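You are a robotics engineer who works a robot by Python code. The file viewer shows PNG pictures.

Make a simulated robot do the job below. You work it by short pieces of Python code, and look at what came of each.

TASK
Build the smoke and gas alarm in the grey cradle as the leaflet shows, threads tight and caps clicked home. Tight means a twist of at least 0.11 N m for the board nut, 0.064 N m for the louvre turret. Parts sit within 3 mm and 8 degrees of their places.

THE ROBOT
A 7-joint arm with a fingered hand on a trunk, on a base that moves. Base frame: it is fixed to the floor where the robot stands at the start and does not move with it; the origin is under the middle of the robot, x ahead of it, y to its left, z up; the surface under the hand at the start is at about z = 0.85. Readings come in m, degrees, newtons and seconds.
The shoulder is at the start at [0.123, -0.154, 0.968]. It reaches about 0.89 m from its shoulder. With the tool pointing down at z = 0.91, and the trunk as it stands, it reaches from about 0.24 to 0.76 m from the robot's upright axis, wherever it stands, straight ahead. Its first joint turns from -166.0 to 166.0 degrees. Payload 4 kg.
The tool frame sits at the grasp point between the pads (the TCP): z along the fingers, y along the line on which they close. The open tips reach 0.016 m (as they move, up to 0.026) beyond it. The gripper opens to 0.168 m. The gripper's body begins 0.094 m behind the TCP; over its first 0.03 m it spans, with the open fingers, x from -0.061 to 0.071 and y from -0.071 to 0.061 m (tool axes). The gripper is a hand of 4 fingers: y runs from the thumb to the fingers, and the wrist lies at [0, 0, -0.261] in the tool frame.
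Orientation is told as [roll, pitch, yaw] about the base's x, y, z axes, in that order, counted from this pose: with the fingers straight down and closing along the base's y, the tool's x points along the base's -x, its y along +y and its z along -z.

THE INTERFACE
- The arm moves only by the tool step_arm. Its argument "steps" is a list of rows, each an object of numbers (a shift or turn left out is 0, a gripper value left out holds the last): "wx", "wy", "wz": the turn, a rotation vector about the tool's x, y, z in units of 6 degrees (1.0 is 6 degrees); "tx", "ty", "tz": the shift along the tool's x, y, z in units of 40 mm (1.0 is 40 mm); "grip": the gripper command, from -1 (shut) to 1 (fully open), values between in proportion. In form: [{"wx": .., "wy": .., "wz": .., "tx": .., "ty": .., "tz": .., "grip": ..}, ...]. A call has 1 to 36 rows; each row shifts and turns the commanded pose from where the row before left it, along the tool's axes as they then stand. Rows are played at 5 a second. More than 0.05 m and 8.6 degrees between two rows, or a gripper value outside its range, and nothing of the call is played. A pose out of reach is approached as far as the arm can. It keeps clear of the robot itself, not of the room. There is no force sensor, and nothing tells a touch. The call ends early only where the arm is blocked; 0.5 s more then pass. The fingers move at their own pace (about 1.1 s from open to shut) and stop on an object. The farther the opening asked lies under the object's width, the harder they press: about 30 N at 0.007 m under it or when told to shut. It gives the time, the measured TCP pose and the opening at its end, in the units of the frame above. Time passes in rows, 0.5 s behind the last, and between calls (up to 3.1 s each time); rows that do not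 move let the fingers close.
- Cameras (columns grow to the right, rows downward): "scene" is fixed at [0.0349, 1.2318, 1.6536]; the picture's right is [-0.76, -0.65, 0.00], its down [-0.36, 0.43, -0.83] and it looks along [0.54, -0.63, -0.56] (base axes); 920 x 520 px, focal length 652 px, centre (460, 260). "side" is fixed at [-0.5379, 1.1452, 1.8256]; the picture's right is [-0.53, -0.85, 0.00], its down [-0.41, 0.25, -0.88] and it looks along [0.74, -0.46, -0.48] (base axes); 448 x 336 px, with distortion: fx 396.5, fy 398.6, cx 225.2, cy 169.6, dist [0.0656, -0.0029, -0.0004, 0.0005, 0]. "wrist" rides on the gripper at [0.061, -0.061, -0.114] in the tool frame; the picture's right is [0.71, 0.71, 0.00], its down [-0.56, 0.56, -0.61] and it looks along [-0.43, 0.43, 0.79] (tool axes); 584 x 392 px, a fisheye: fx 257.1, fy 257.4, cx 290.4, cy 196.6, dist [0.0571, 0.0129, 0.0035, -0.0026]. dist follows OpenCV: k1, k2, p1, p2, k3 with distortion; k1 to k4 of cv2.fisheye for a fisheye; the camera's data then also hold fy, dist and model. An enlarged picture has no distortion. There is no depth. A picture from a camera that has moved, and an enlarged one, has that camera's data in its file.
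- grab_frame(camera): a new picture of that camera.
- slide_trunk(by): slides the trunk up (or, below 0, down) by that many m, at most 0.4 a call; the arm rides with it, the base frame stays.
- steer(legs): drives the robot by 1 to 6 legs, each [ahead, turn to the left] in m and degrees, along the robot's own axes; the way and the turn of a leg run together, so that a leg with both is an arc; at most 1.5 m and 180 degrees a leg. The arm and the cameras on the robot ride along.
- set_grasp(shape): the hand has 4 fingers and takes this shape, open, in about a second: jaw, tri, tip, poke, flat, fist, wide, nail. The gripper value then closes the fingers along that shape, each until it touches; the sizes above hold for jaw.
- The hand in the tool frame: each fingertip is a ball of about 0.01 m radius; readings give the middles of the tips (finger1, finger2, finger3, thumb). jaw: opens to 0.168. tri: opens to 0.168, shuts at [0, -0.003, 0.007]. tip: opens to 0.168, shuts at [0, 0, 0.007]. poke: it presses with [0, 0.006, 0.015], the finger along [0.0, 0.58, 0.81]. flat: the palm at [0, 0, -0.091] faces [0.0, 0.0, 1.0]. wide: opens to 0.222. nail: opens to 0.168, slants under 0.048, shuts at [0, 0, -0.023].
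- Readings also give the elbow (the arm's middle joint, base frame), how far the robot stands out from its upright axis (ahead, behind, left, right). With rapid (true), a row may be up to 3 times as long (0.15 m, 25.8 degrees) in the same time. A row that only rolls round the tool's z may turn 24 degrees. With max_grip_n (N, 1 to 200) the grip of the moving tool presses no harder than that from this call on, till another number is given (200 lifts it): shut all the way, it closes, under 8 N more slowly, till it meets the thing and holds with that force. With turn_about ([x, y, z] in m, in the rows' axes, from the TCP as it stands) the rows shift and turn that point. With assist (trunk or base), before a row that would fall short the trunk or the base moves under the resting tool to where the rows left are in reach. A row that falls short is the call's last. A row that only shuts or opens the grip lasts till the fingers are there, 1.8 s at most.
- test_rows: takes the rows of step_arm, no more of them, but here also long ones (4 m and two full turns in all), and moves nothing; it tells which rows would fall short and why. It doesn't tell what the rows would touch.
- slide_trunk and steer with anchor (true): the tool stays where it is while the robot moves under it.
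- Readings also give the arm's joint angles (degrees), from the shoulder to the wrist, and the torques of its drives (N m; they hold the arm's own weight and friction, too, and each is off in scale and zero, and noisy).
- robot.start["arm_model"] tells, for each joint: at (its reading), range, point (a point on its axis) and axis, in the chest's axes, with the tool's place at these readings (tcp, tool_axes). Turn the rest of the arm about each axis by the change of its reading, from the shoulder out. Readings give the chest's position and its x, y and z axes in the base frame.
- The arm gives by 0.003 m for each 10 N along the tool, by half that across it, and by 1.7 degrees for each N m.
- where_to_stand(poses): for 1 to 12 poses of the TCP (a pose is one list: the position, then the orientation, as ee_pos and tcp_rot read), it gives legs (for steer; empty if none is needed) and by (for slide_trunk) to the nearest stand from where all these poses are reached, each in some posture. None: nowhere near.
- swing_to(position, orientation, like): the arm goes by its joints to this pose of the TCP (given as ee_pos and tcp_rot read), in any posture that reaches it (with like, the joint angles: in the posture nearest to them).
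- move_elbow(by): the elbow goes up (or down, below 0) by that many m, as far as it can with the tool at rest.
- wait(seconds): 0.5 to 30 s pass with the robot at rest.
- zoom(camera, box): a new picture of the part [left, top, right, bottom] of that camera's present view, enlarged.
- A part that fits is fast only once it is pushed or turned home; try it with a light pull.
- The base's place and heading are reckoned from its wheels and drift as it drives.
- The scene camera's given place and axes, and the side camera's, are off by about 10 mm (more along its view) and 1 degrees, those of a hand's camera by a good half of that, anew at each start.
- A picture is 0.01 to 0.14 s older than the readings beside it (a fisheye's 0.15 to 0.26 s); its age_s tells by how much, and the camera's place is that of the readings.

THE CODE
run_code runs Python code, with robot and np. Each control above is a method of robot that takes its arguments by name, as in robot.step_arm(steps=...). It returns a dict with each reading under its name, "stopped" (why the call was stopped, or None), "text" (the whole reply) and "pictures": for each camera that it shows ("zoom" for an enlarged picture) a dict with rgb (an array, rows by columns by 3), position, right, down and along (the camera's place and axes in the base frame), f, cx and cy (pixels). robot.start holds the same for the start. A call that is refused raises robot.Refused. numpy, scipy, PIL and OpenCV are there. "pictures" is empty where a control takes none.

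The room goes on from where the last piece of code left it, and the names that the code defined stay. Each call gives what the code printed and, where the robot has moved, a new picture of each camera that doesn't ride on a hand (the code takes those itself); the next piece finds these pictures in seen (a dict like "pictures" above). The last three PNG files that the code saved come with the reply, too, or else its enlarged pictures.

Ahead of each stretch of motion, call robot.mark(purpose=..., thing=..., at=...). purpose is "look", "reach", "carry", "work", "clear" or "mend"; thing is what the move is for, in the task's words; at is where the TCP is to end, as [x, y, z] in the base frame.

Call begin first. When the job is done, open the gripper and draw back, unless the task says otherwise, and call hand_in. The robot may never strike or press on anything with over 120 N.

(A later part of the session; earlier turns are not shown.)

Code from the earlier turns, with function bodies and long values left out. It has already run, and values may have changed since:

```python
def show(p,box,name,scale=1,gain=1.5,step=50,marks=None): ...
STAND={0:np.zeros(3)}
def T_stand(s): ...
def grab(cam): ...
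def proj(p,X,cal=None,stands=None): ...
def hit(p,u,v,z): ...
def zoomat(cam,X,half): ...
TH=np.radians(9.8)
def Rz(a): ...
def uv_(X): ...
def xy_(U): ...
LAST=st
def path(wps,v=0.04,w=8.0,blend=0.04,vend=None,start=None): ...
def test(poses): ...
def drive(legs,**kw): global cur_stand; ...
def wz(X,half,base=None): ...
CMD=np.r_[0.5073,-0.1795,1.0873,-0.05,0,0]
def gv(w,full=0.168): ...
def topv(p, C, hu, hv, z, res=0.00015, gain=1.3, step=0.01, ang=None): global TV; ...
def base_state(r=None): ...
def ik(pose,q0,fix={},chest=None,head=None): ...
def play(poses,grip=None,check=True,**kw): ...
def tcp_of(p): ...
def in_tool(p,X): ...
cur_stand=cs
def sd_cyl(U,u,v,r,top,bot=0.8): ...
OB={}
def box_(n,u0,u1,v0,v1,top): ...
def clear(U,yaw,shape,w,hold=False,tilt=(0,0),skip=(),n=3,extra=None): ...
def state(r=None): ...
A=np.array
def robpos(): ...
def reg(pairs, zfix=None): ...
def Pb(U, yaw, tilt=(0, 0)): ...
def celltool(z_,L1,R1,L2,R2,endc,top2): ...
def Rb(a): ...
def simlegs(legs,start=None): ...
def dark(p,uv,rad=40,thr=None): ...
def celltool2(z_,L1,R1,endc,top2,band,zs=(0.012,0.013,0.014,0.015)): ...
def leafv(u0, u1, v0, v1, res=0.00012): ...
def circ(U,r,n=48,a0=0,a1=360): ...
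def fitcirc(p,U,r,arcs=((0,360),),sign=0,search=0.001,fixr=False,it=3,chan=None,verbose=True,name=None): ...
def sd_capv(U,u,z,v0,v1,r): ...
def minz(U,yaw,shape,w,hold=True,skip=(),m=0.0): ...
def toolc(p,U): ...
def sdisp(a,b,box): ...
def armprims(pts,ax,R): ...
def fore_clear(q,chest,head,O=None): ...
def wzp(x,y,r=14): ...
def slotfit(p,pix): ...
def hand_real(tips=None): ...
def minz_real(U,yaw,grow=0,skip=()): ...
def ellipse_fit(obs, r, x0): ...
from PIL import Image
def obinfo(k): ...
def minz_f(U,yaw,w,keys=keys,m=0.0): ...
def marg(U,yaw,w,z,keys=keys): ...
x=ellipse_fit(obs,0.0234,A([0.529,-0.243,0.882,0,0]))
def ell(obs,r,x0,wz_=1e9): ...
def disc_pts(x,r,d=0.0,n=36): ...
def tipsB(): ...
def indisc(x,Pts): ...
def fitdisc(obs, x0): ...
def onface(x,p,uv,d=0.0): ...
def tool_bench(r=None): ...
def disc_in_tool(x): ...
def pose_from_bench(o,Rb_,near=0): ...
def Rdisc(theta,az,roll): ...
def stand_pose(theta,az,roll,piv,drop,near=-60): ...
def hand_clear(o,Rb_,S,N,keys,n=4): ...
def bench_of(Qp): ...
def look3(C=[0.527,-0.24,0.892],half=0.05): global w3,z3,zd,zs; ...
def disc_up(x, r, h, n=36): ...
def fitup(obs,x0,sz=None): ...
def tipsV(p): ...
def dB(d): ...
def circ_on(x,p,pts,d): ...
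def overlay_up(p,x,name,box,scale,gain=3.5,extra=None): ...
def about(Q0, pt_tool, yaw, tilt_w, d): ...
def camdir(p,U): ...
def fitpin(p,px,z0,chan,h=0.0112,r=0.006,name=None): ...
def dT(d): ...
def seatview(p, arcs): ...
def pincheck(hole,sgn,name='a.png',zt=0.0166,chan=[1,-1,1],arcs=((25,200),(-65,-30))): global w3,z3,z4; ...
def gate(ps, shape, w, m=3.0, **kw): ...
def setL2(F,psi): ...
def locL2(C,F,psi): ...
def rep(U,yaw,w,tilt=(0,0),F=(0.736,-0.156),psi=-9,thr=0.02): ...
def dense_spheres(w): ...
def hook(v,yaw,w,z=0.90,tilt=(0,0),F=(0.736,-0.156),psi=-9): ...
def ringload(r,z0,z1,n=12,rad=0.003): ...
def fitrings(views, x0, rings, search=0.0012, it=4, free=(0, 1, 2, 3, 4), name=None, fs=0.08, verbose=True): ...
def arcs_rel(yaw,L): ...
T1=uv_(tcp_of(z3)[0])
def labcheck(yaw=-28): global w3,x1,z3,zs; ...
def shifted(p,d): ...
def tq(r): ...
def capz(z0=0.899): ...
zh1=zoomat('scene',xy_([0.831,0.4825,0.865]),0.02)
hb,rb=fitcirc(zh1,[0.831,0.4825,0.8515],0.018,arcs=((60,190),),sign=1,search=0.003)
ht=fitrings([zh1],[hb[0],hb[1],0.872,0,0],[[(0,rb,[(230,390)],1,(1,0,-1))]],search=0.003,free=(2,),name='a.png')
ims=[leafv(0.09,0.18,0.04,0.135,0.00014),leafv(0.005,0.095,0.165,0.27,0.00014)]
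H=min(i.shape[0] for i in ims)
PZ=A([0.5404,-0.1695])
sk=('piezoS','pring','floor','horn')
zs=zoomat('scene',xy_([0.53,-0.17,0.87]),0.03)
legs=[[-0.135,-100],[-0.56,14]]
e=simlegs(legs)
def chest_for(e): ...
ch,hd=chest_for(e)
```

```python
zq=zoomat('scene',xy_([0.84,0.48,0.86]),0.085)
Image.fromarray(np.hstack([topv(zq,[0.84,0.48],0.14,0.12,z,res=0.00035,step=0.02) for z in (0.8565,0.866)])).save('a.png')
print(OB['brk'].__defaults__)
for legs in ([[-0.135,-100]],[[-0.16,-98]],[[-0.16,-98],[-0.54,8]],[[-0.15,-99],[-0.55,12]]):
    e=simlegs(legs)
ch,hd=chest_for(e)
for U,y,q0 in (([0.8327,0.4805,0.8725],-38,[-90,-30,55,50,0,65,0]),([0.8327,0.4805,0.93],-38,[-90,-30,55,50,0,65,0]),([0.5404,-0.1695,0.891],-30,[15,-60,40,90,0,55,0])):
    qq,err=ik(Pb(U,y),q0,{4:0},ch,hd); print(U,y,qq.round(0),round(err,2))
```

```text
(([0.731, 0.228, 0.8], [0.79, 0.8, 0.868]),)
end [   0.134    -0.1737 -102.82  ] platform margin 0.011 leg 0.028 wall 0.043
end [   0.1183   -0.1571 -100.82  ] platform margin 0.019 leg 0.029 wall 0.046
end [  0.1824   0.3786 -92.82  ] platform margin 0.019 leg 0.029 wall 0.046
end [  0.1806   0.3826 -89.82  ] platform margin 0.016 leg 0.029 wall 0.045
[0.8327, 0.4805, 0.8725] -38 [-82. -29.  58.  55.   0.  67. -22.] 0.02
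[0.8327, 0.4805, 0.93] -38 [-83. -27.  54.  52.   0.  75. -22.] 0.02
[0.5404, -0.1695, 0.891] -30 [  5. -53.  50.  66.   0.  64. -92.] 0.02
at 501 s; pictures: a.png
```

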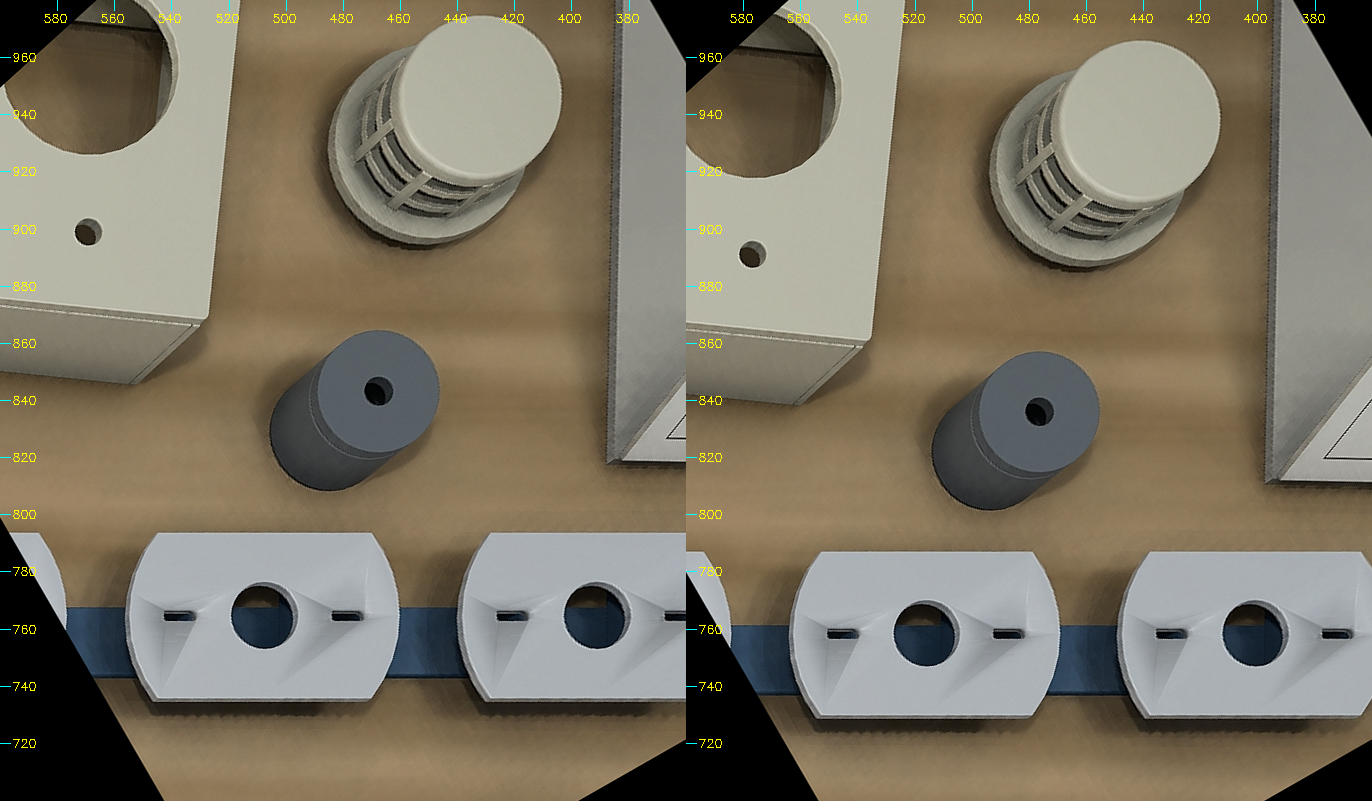

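```python
robot.mark(purpose='reach',thing='horn cap',at=xy_([0.8327,0.4805,0.8725]).tolist())
r=drive([[-0.16,-98],[-0.54,8]]); print(r['text'][:300]); print(robpos(),bench_of(CMD)[0],CMD)
w3=grab('wrist'); show(w3,[0,0,584,392],'c.png',scale=2.4,gain=1.3)
```

```text
t 508.3 stopped None ee [0.1657, 0.0925, 0.9329] [0.1, -0.1, -120.0] w 0.0517 
 q [68.1, -109.1, -1.2, 134.8, 0.1, 46.2, -13.9] tau [0.32, 0.01, -6.64, -4.88, -0.05, -0.03, 0.02] chest [0.1196, 0.41, 1.1034]
[0.1177, 0.4086, -84.7] [0.393, 0.255, 0.267, 0.267]
time_s: 508.3
ee_pos: [0.1657, 0.0925, 0.9329]
tcp_rot: [0.1, -0.1, -120.0]
grip_width: 0.0517
shape: jaw
fingertips: [[0.0359, -0.0004, 0.0062], [-0.0003, 0.0349, 0.0068], [-0.0358, 0.0, 0.0071], [0.0001, -0.0361, 0.0073]]
joint angles: [68.1, -109.1, -1.2, 134.8, 0.1, 46.2, -13.9]
joint torques: [
(array([0.1829, 0.3827]), np.float64(-93.52)) [0.18188657 0.06292938 0.9329    ] [ 1.65700000e-01  9.25000000e-02  9.32900000e-01 -1.19999913e+02
 -1.36602478e-01 -3.66026351e-02]
at 508 s; pictures: scene, side, c.png
```

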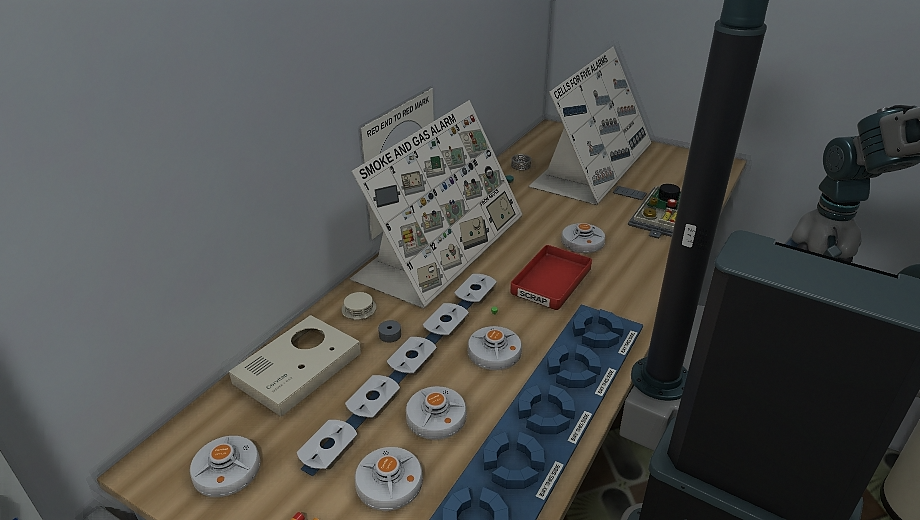

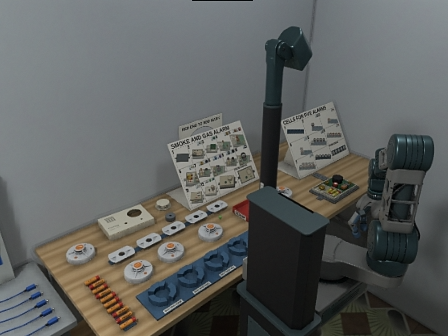

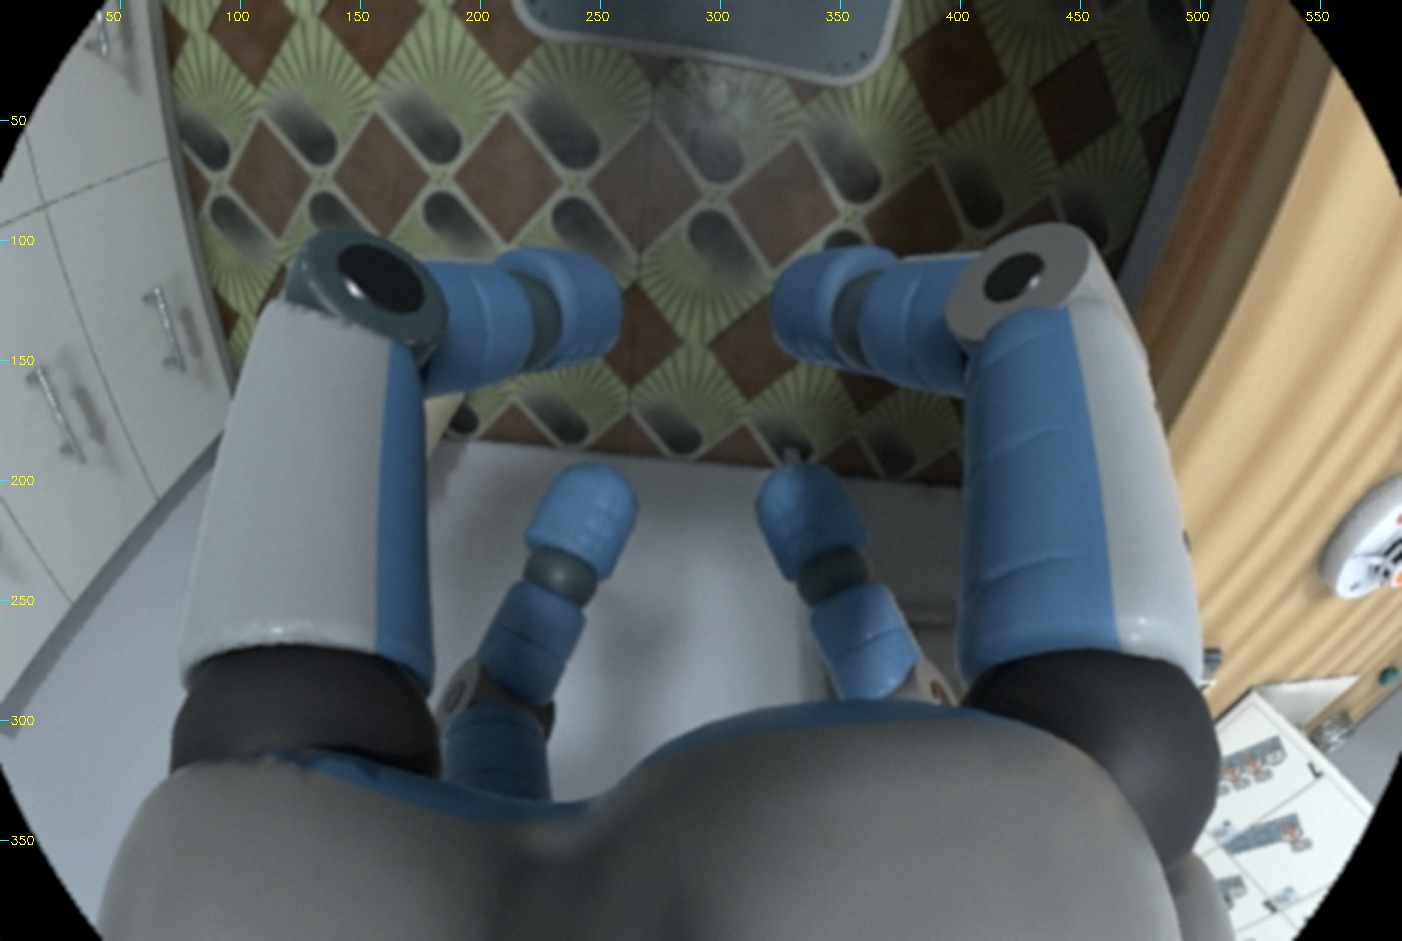

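```python
OB['horn']=lambda U: sd_cyl(U,0.8327,0.4805,0.021,0.8704)
ps=path([Pb([0.44,0.085,0.965],-90),Pb([0.68,0.33,0.97],-55),Pb([0.815,0.478,0.945],-36),Pb([0.8327,0.4805,0.92],-35)],v=0.042,w=7.5,blend=0.12)
print(len(ps)); gate(ps,'jaw',0.056,m=15,n=5); t=test(ps)
```

```text
22
clearance [(31.5, 'cover', 'f28', 87), (36.0, 'horn', 'f39', 87), (36.2, 'L1', 'f33', 80), (38.1, 'brk', 'f19', 87), (41.8, 'turret', 'f38', 87)]
every row is in reach
fingertips at the last pose, as now bent (base frame): [[0.716, 0.626, 0.914], [0.766, 0.633, 0.913], [0.775, 0.583, 0.913], [0.724, 0.575, 0.913]]
at 508 s; pictures: scene, side
```

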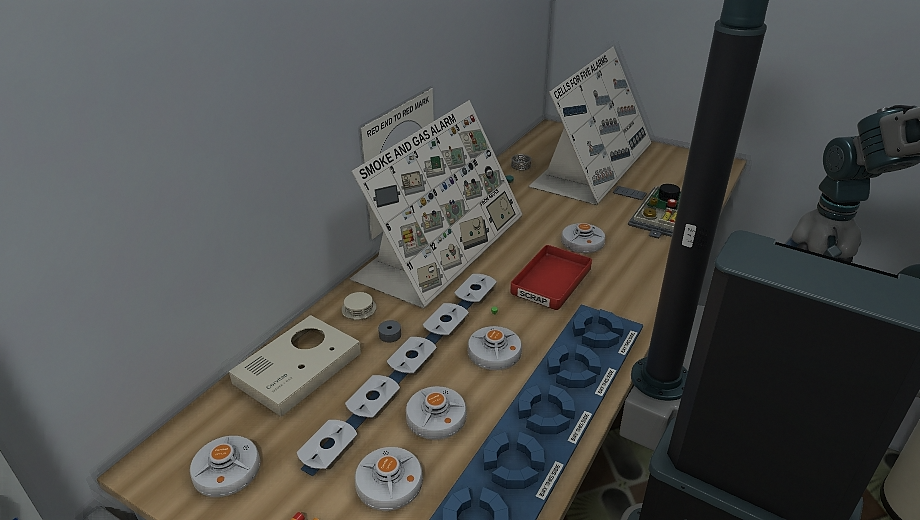

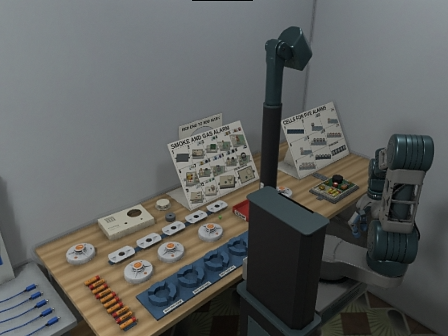

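```python
r=play(ps,grip=gv(0.056))
w3=grab('wrist'); show(w3,[0,0,584,392],'c.png',scale=2.4,gain=1.3)
z3=wz(xy_([0.8327,0.4805,0.8704]),0.05,w3); show(z3,[0,0,2000,2000],'a.png',scale=1.6,gain=1.5)
```

```text
t 513.3 stopped None ee [0.7453, 0.6046, 0.9209] [-0.1, 0.3, -35.8] w 0.0559 
 q [-72.6, -44.3, 65.3, 31.9, -1.6, 82.8, -20.6] tau [0.63, -0.47, -18.94, -6.07, 0.05, -0.06, -0.03] chest [0.1198, 0.4105, 1.1047]
 meas-cmd mm [ 0.5 -0.4  0.9] deg [0.18 0.09 0.3 ]
at 513 s; pictures: scene, side, c.png, a.png
```

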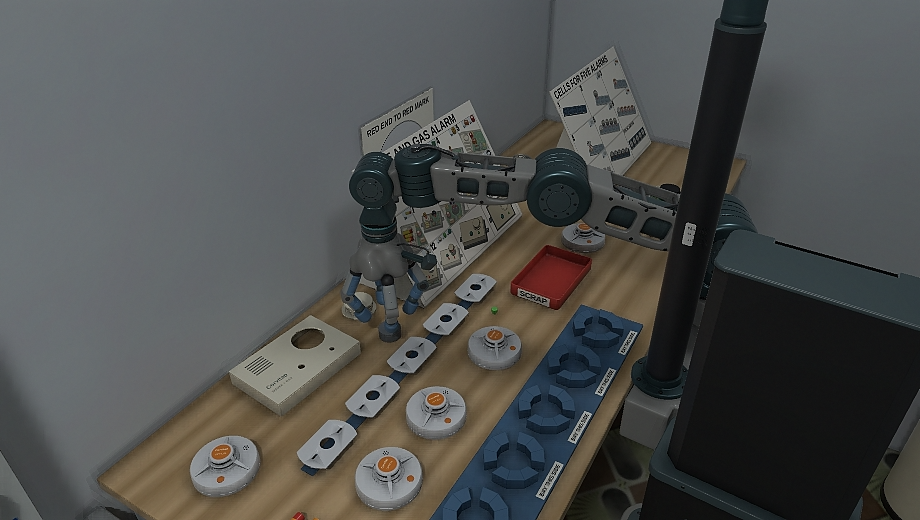

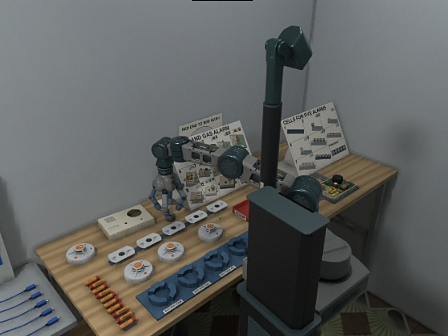

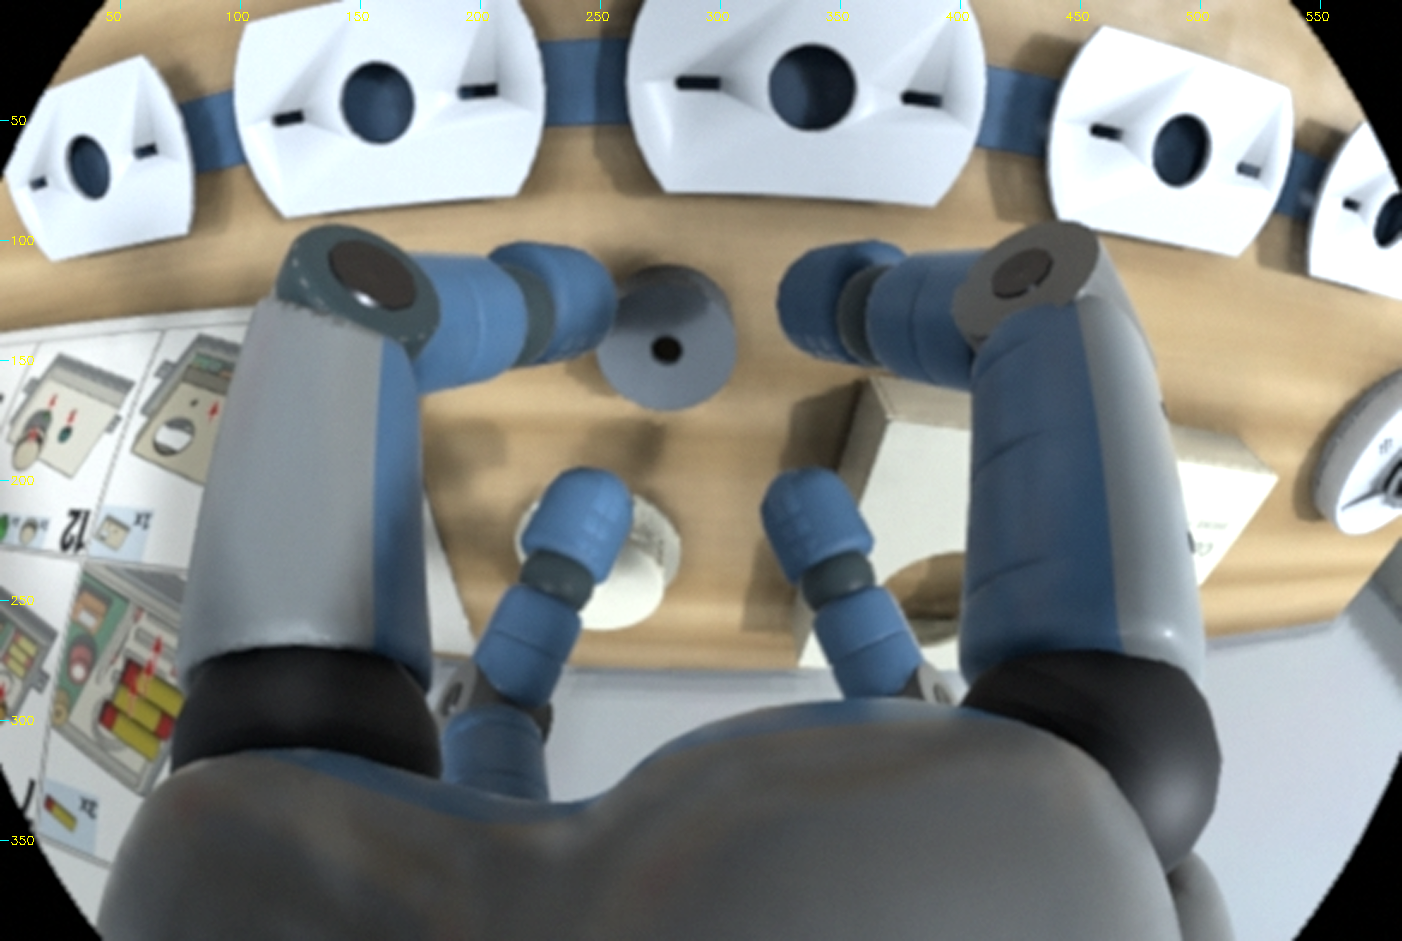

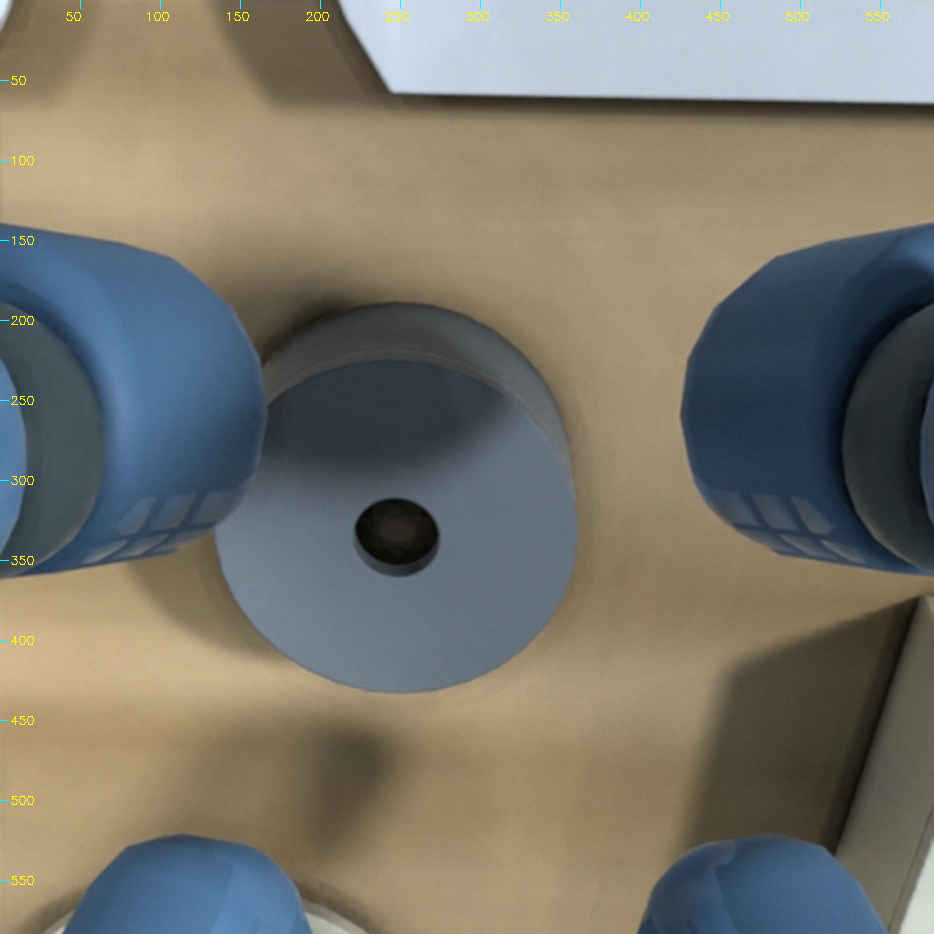

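```python
def px(x,y,s): return A([(x+.5)/s-.5,(y+.5)/s-.5])
pairs=[(xy_([0.8327,0.4805,0.8704]),z3,px(397,537,1.6))]
for (u,v),q_ in (((0.7582,0.5165),px(813,87,2.4)),((0.7582,0.4005),px(378,102,2.4))):
    pairs.append([(zq,proj(zq,xy_([u,v,0.866]))),(w3,q_)])
sb=zoomat('scene',xy_([0.758,0.284,0.866]),0.03); 
pairs.append([(zq,proj(zq,xy_([0.7582,0.2845,0.866]))),(w3,px(88,167,2.4))]); pairs.append([(zq,proj(zq,xy_([0.7582,0.6325,0.866]))),(w3,px(1181,150,2.4))])
reg(pairs)
ht,rh=fitcirc(z3,[0.8327,0.4805,0.8704],0.021,arcs=((-85,95),),sign=1,search=0.002,chan=(1,0,-1))
hb,rb=fitcirc(z3,[0.8327,0.4805,0.8515],0.021,arcs=((130,225),),sign=1,search=0.002,chan=(1,0,-1),fixr=True)
hh,_=fitcirc(z3,[0.8327,0.4805,0.8704],0.005,arcs=((100,260),),sign=1,search=0.001)
print(uv_(tcp_of(z3)[0]),bench_of(CMD)[0],CMD[3]+np.degrees(STAND[cur_stand][2]))
```

```text
stand [ 7.4 -6. ] 1.8 res [ 0.2  0.   0.1  0.1 -0.9  0.5 -0.6 -0.3 -0.6  1.8 -1.4  0.5  0.4  0.2
  0.1  0.4  1.2 -0. ]
[array([0.7578, 0.5168, 0.8664]), array([0.7575, 0.4029, 0.8676]), array([0.758 , 0.2857, 0.8651]), array([0.7581, 0.6323, 0.8657])]
(array([0.1797, 0.381 ]), np.float64(-92.7))
c [0.83287 0.47974 0.8704 ] D mm 41.65 med res 0.039 inl 1.0
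c [0.83315 0.4797  0.8515 ] D mm 42.0 med res 0.043 inl 1.0
c [0.83281 0.47975 0.8704 ] D mm 9.77 med res 0.02 inl 1.0
[0.82815808 0.4884093  0.91996476] [0.82801221 0.48819883 0.92      ] -34.17808164047011
at 513 s; pictures: 1483_zoom.png
```

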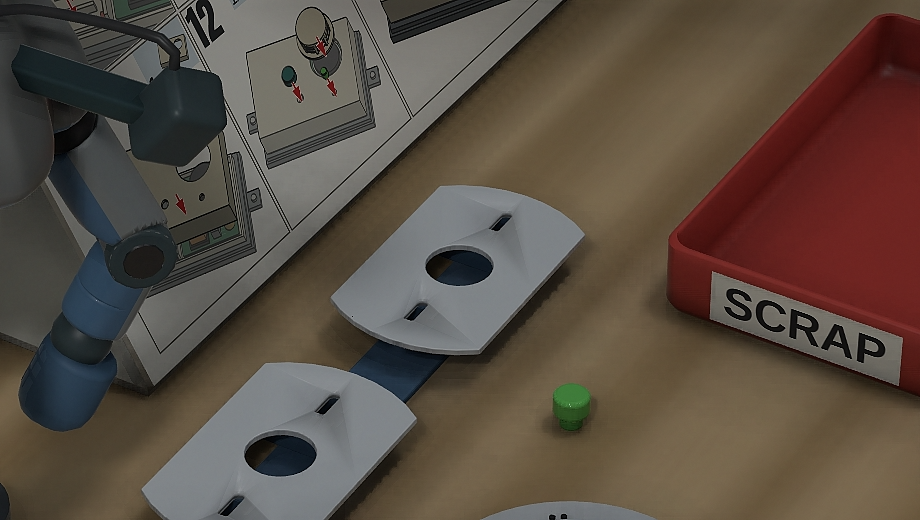

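```python
G=A([0.8329,0.4797,0.8728])
ps=path([Pb([0.8329,0.4797,0.897],-35),Pb(G,-35)],v=0.012,w=5,blend=0.01)
gate(ps,'jaw',0.054,m=2,n=4)
r=play(ps,grip=gv(0.054))
w3=grab('wrist'); T1=uv_(tcp_of(w3)[0]); z3=wz(xy_(T1),0.045,w3)
x=fitrings([z3],[0.8329,0.4797,0.8704,0,0],[[(0,0.0209,[(-60,60),(75,105),(-105,-75)],1,(1,0,-1)),(-0.019,0.0209,[(150,210)],1,(1,0,-1)),(0,0.00495,[(100,260)],1)]],search=0.0015,free=(0,1,2),name='a.png')
print(in_tool(z3,xy_(x[:3]))*1000)
```

```text
clearance [(0.8, 'brk', 'f17', 23), (5.1, 'horn', 'f19', 19), (9.8, 'cover', 'f26', 23), (17.0, 'turret', 'f37', 23)]
Traceback (most recent call last):
  File "code361", line 3, in <module>
    gate(ps,'jaw',0.054,m=2,n=4)
    ~~~~^^^^^^^^^^^^^^^^^^^^^^^^
  File "code317", line 8, in gate
    if c[0][0]<m: raise RuntimeError('too close')
                  ^^^^^^^^^^^^^^^^^^^^^^^^^^^^^^^
RuntimeError: too close
at 513 s; pictures: none, as the robot has not moved
```

```python
for q_ in ((392,92),(930,102)): print(uv_(hit(z3,*px(*q_,1.6),0.866)).round(4))
box_('brk',0.729,0.788,0.228,0.8,0.8665)
try: gate(ps,'jaw',0.052,m=2,n=4)
except RuntimeError as e: print(e)
```

```text
[0.7866 0.4798 0.866 ]
[0.7867 0.5333 0.866 ]
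clearance [(3.8, 'brk', 'f17', 23), (4.1, 'horn', 'f19', 19), (10.4, 'cover', 'f26', 23), (17.6, 'turret', 'f37', 23)]
at 513 s; pictures: none, as the robot has not moved
```

```python
r=play(ps,grip=gv(0.052))
w3=grab('wrist'); T1=uv_(tcp_of(w3)[0]); z3=wz(xy_(T1),0.045,w3)
x=fitrings([z3],[0.8329,0.4797,0.8704,0,0],[[(0,0.0209,[(-30,30),(75,105),(-105,-75)],1,(1,0,-1)),(-0.019,0.0209,[(150,210)],1,(1,0,-1)),(0,0.00495,[(100,260)],1)]],search=0.0015,free=(0,1,2),name='a.png')
print(in_tool(z3,xy_(x[:3]))*1000)
zs=zoomat('scene',xy_([0.8329,0.4797,0.87]),0.03); show(zs,[200,50,720,450],'b.png',scale=2.2,gain=2)
```

```text
t 514.9 stopped None ee [0.7505, 0.5974, 0.8725] [-0.1, 0.3, -36.8] w 0.0512 
 q [-71.7, -44.5, 69.6, 33.2, -0.8, 77.3, -21.1] tau [0.69, -0.12, -19.18, -6.22, -0.12, 0.02, -0.01] chest [0.1197, 0.4104, 1.1047]
 meas-cmd mm [-0.3  0.2 -0.3] deg [-0.   0.1  0.3]
c [0.83291 0.47878 0.87057] tilt deg [0. 0.] med 0.029 inl 0.92
[ 0.44605878 -0.68435434  2.64228892]
at 515 s; pictures: scene, side, a.png, b.png
```

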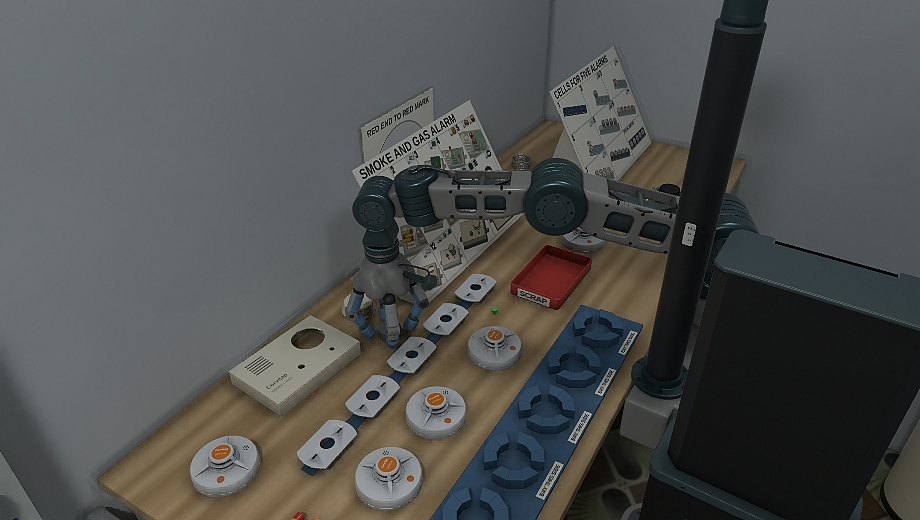

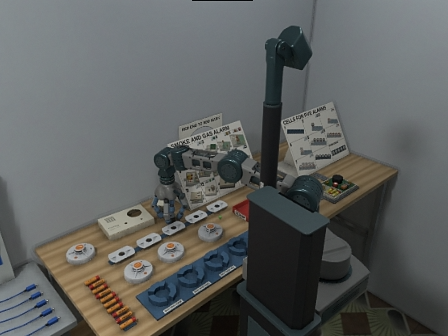

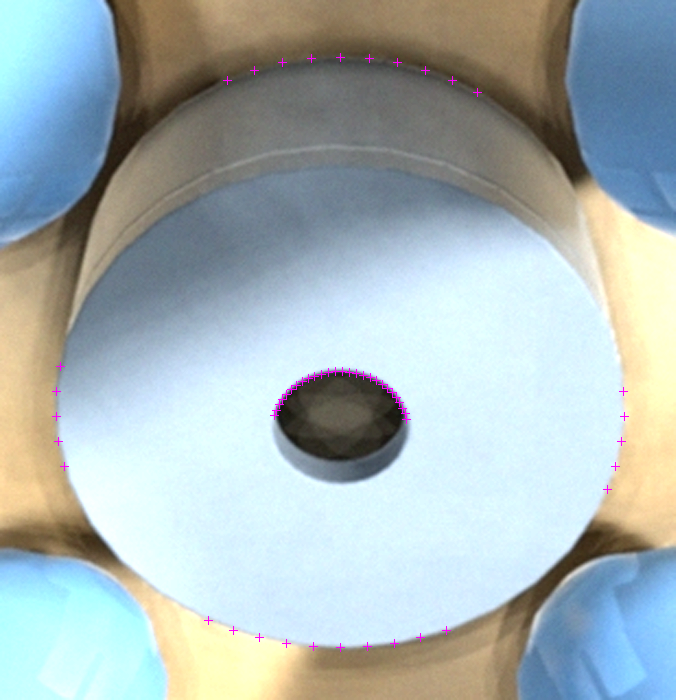

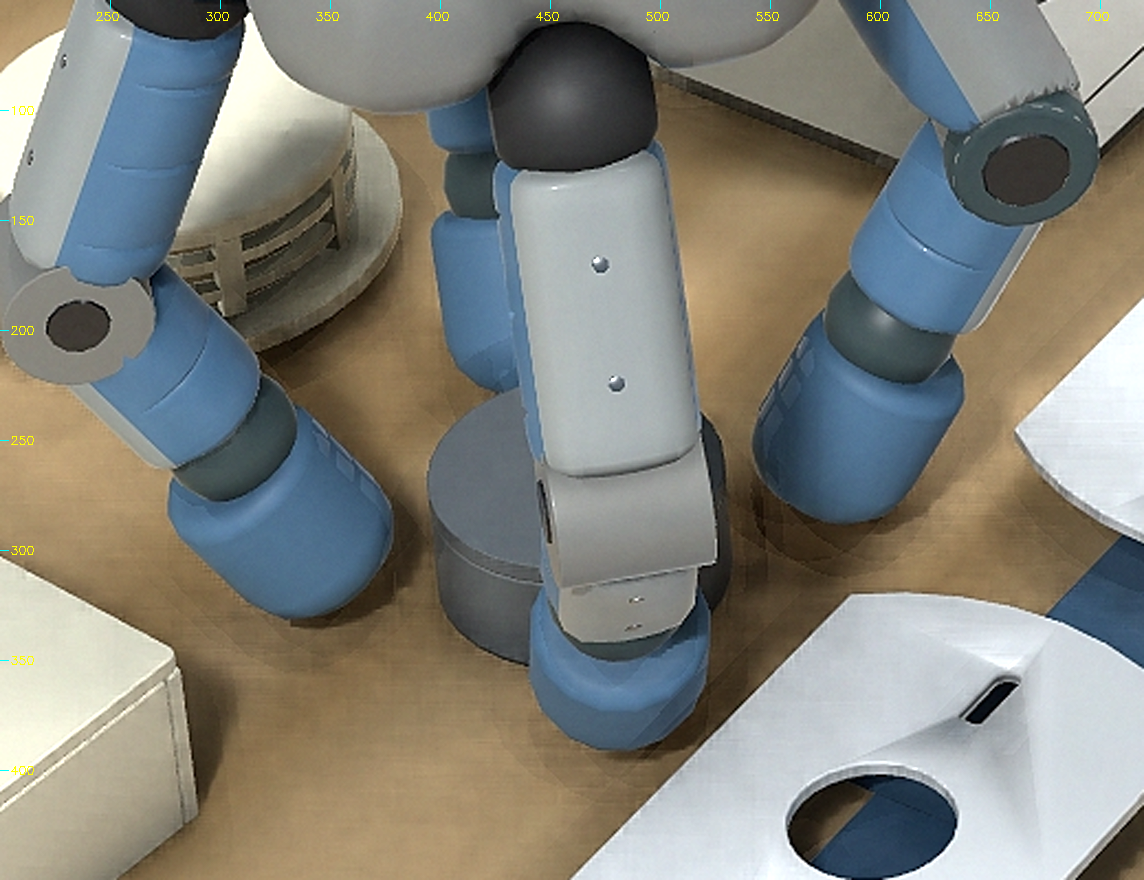

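```python
r=play([CMD]*3,grip=-1,max_grip_n=8); state()
robot.mark(purpose='carry',thing='horn cap',at=xy_([0.5404,-0.1695,0.886]).tolist())
r=play([CMD+dB([0,0,0.004]),CMD+dB([0,0,0.012]),CMD+dB([-0.001,0,0.024])]); state()
def hornfit(yaw,name=None,free=(0,1,2,3,4)):
    global w3,z3
    w3=grab('wrist'); T1=uv_(tcp_of(w3)[0]); z3=wz(xy_(T1)+[0,0,-0.008],0.045,w3)
    x=fitrings([z3],np.r_[T1+[0,0,-0.0026],0,0],[[(0,0.0209,arcs_rel(yaw,[(160,200),(80,105),(-105,-80)]),0),(-0.019,0.0209,arcs_rel(yaw,[(-22,22)]),0),(0,0.0209,arcs_rel(yaw,[(-20,20)]),0),(0,0.00495,arcs_rel(yaw,[(-80,80)]),1)]],search=0.0018,free=free,name=name)
    print('in tool',(in_tool(z3,xy_(x[:3]))*1000).round(2),'TCP',T1.round(4)); return x
x=hornfit(-35,'a.png')
```

```text
t 516.2 stopped None ee [0.7506, 0.5976, 0.8726] [-0.1, 0.3, -36.8] w 0.039 
 q [-71.7, -44.5, 69.6, 33.2, -0.9, 77.4, -21.0] tau [0.16, -0.03, -18.79, -6.23, 0.0, 0.03, -0.03] chest [0.1198, 0.4105, 1.1047]
 meas-cmd mm [-0.2  0.4 -0.2] deg [-0.   0.1  0.3]
tips [[27.7, 0.6, 6.1], [1.2, 27.7, 5.4], [-27.9, 0.5, 5.5], [0.0, -26.9, 5.3]]
t 517.3 stopped None ee [0.7513, 0.5958, 0.8961] [-0.1, 0.3, -36.8] w 0.039 
 q [-72.3, -43.6, 67.2, 33.1, -1.1, 79.9, -21.0] tau [-0.4, 0.13, -18.78, -6.36, -0.13, 0.11, 0.03] chest [0.1199, 0.4105, 1.1047]
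 meas-cmd mm [ 1.5 -1.3 -0.7] deg [-0.   0.1  0.3]
tips [[27.7, 0.6, 6.1], [1.2, 27.7, 5.4], [-27.9, 0.5, 5.5], [0.0, -26.9, 5.3]]
c [0.83435 0.47914 0.89488] tilt deg [-0.7  1.3] med 0.053 inl 0.77
in tool [0.46 0.26 2.75] TCP [0.8345 0.4786 0.8976]
at 517 s; pictures: scene, side, a.png
```

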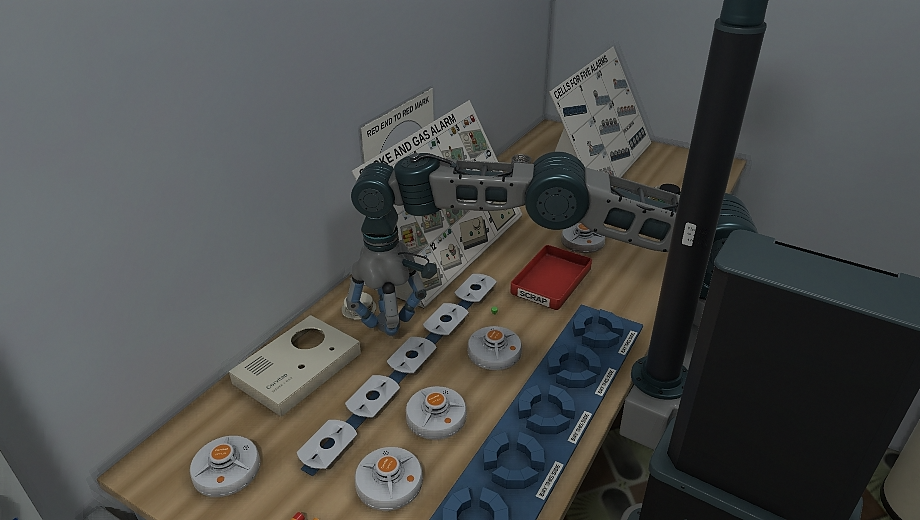

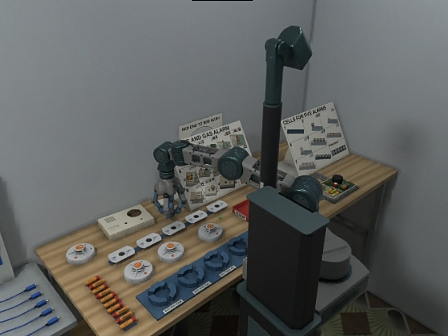

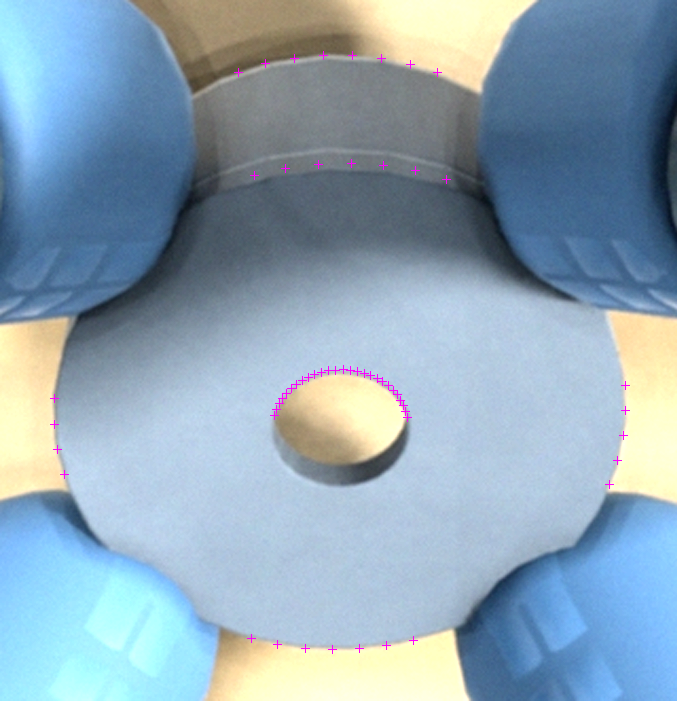

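```python
OB.pop('horn',None); ld=ringload(0.021,0.0027,0.0217)
ps=path([Pb([0.80,0.475,0.932],-35),Pb([0.69,0.37,0.942],-34),Pb([0.56,-0.08,0.942],-31),Pb([0.5404,-0.1695,0.932],-30),Pb([0.5404,-0.1695,0.910],-30)],v=0.034,w=6,blend=0.07)
print(len(ps)); gate(ps,'jaw',0.036,m=8,extra=ld,n=5)
r=play(ps); state()
x=hornfit(-30,'a.png')
z4=wz(xy_([0.535,-0.175,0.875]),0.06,w3); show(z4,[0,0,2000,2000],'b.png',scale=1.9,gain=1.6)
zs=zoomat('scene',xy_([0.54,-0.17,0.88]),0.03); show(zs,[250,100,680,420],'c.png',scale=3,gain=2)
```

```text
25
clearance [(12.1, 'piezoS', 'load', 99), (14.7, 'wallF', 'load', 99), (15.8, 'redS', 'th7', 99), (16.8, 'bayR', 'th8', 99), (22.8, 'cover', 'f27', 0)]
t 522.8 stopped None ee [0.553, -0.0861, 0.9099] [-0.3, 0.2, -32.0] w 0.0377 
 q [5.4, -58.3, 51.2, 59.9, 0.9, 69.0, -90.7] tau [0.46, 0.01, -17.29, -6.15, 0.08, -0.09, -0.07] chest [0.1196, 0.4104, 1.1044]
 meas-cmd mm [ 1.5  0.3 -0.1] deg [-0.2  -0.15  0.33]
tips [[27.7, 0.6, 6.1], [1.2, 27.7, 5.4], [-27.5, -0.3, 6.3], [0.0, -26.9, 5.3]]
c [ 0.54191 -0.17054  0.90755] tilt deg [-0.6  1.5] med 0.059 inl 0.71
in tool [0.2  0.29 2.87] TCP [ 0.5419 -0.1709  0.9104]
at 523 s; pictures: scene, side, a.png, b.png, c.png
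```

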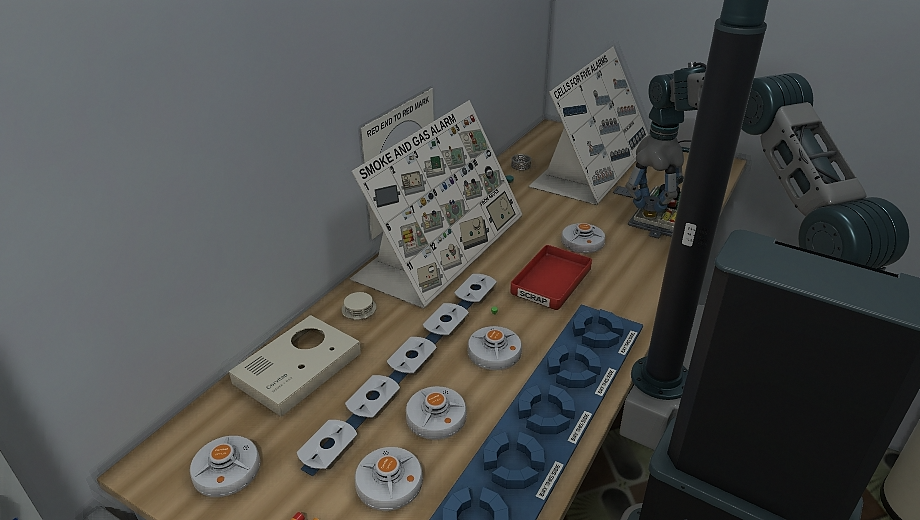

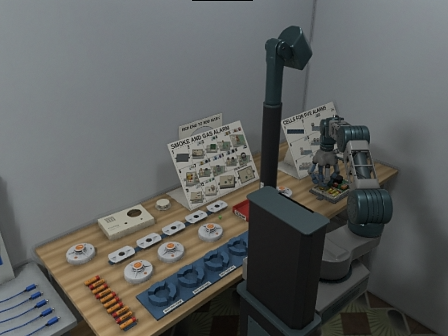

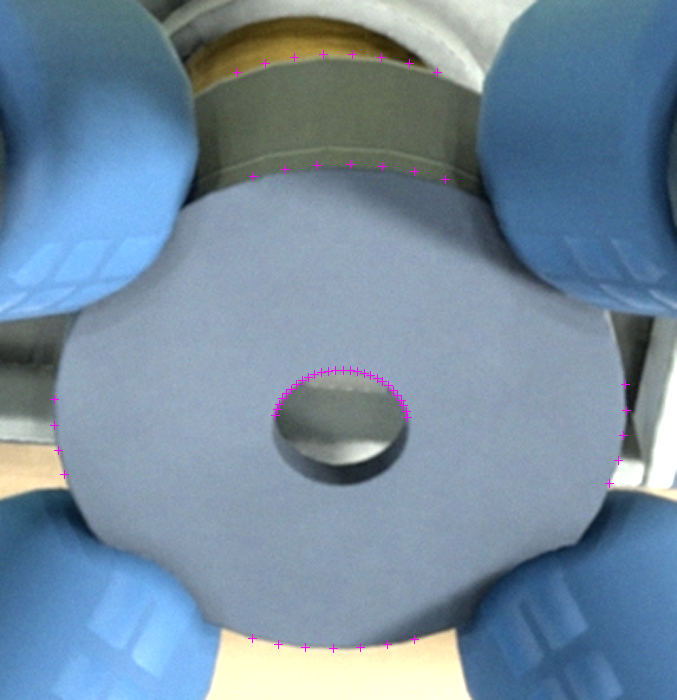

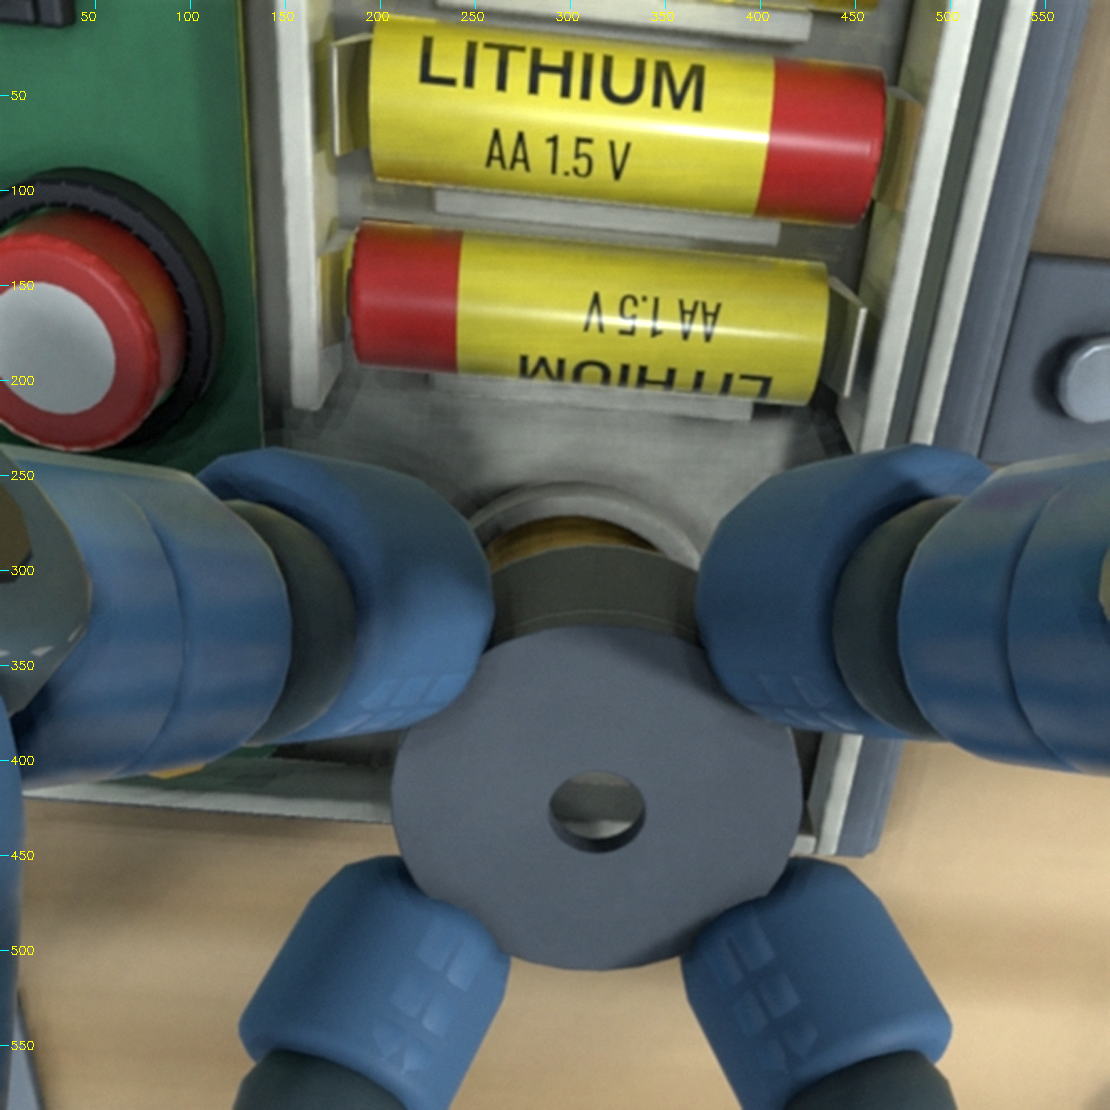

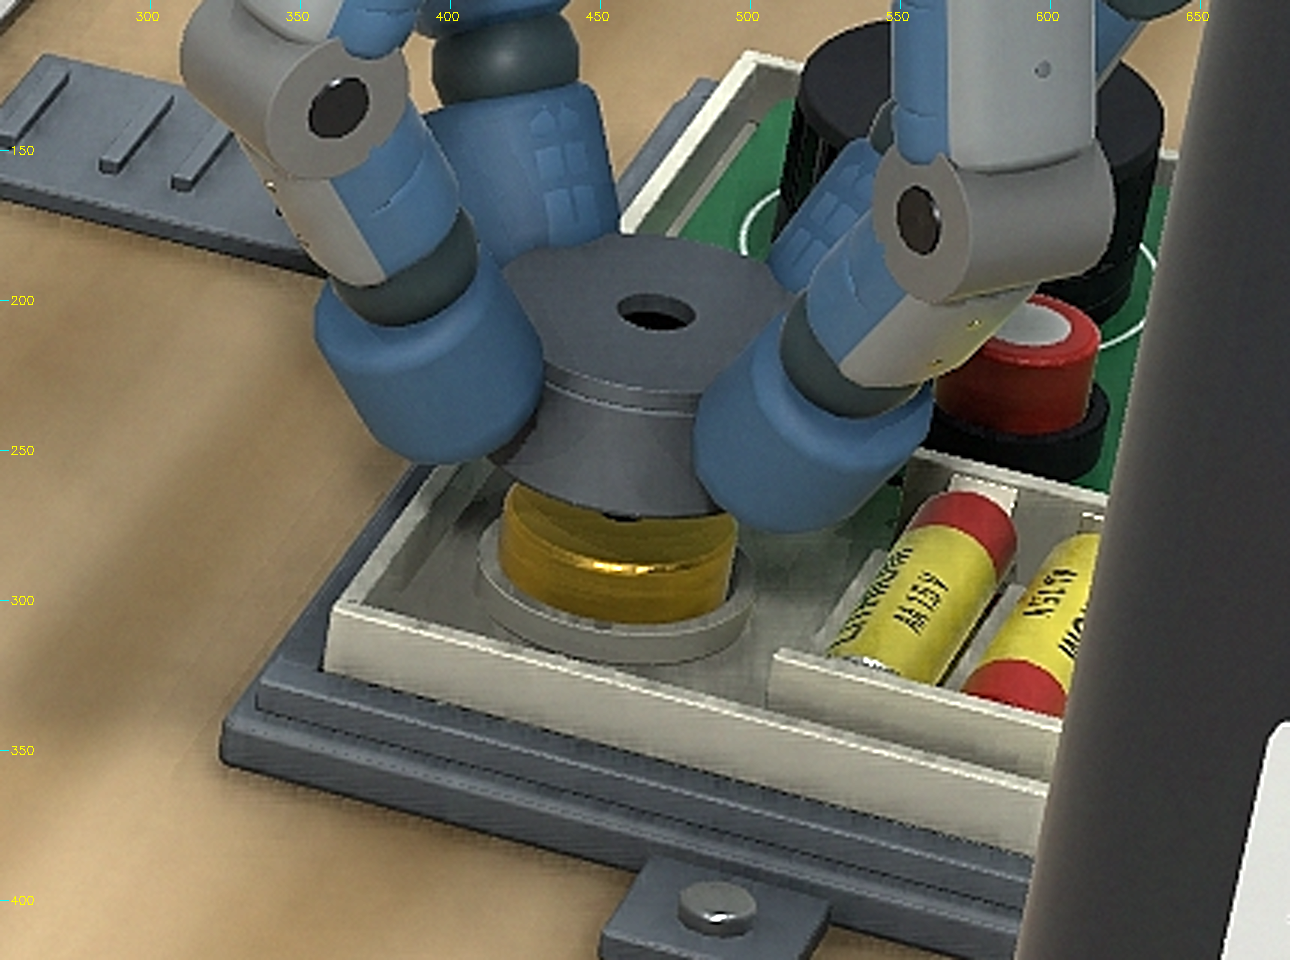

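```python
zr=wz(xy_([0.525,-0.171,0.87]),0.02,w3)
gw=fitrings([zr],[0.541,-0.172,0.8690,0,0],[[(0,0.01795,[(150,220)],0),(-0.0055,0.01795,[(160,215)],0)]],search=0.001,free=(0,1),name='a.png')
gs=fitrings([zs],[0.5404,-0.1695,0.8690,0,0],[[(0,0.01795,[(0,190)],0),(-0.0055,0.01795,[(40,170)],0)]],search=0.001,free=(0,1),name='b.png')
print('wrist: cap top - ring',((x[:3]-gw[:3])*1000).round(2))
dv=x[1]-gw[1]
cs=fitrings([zs],[gs[0],gs[1]+dv,0.9075,0,0.02],[[(0,0.00495,[(0,360)],0),(0,0.0209,[(265,305)],0),(-0.019,0.0209,[(70,125)],0)]],search=0.002,free=(0,2),name='c.png')
print('scene: cap top - ring',((cs[:3]-gs[:3])*1000).round(2))
```

```text
c [ 0.54155 -0.17368  0.869  ] tilt deg [0. 0.] med 0.08 inl 0.7
c [ 0.54082 -0.169    0.869  ] tilt deg [0. 0.] med 0.193 inl 0.38
wrist: cap top - ring [ 0.36  3.14 38.55]
c [ 0.54088 -0.16586  0.90835] tilt deg [0.  1.1] med 0.132 inl 0.55
scene: cap top - ring [ 0.06  3.14 39.35]
at 523 s; pictures: a.png, b.png, c.png
```

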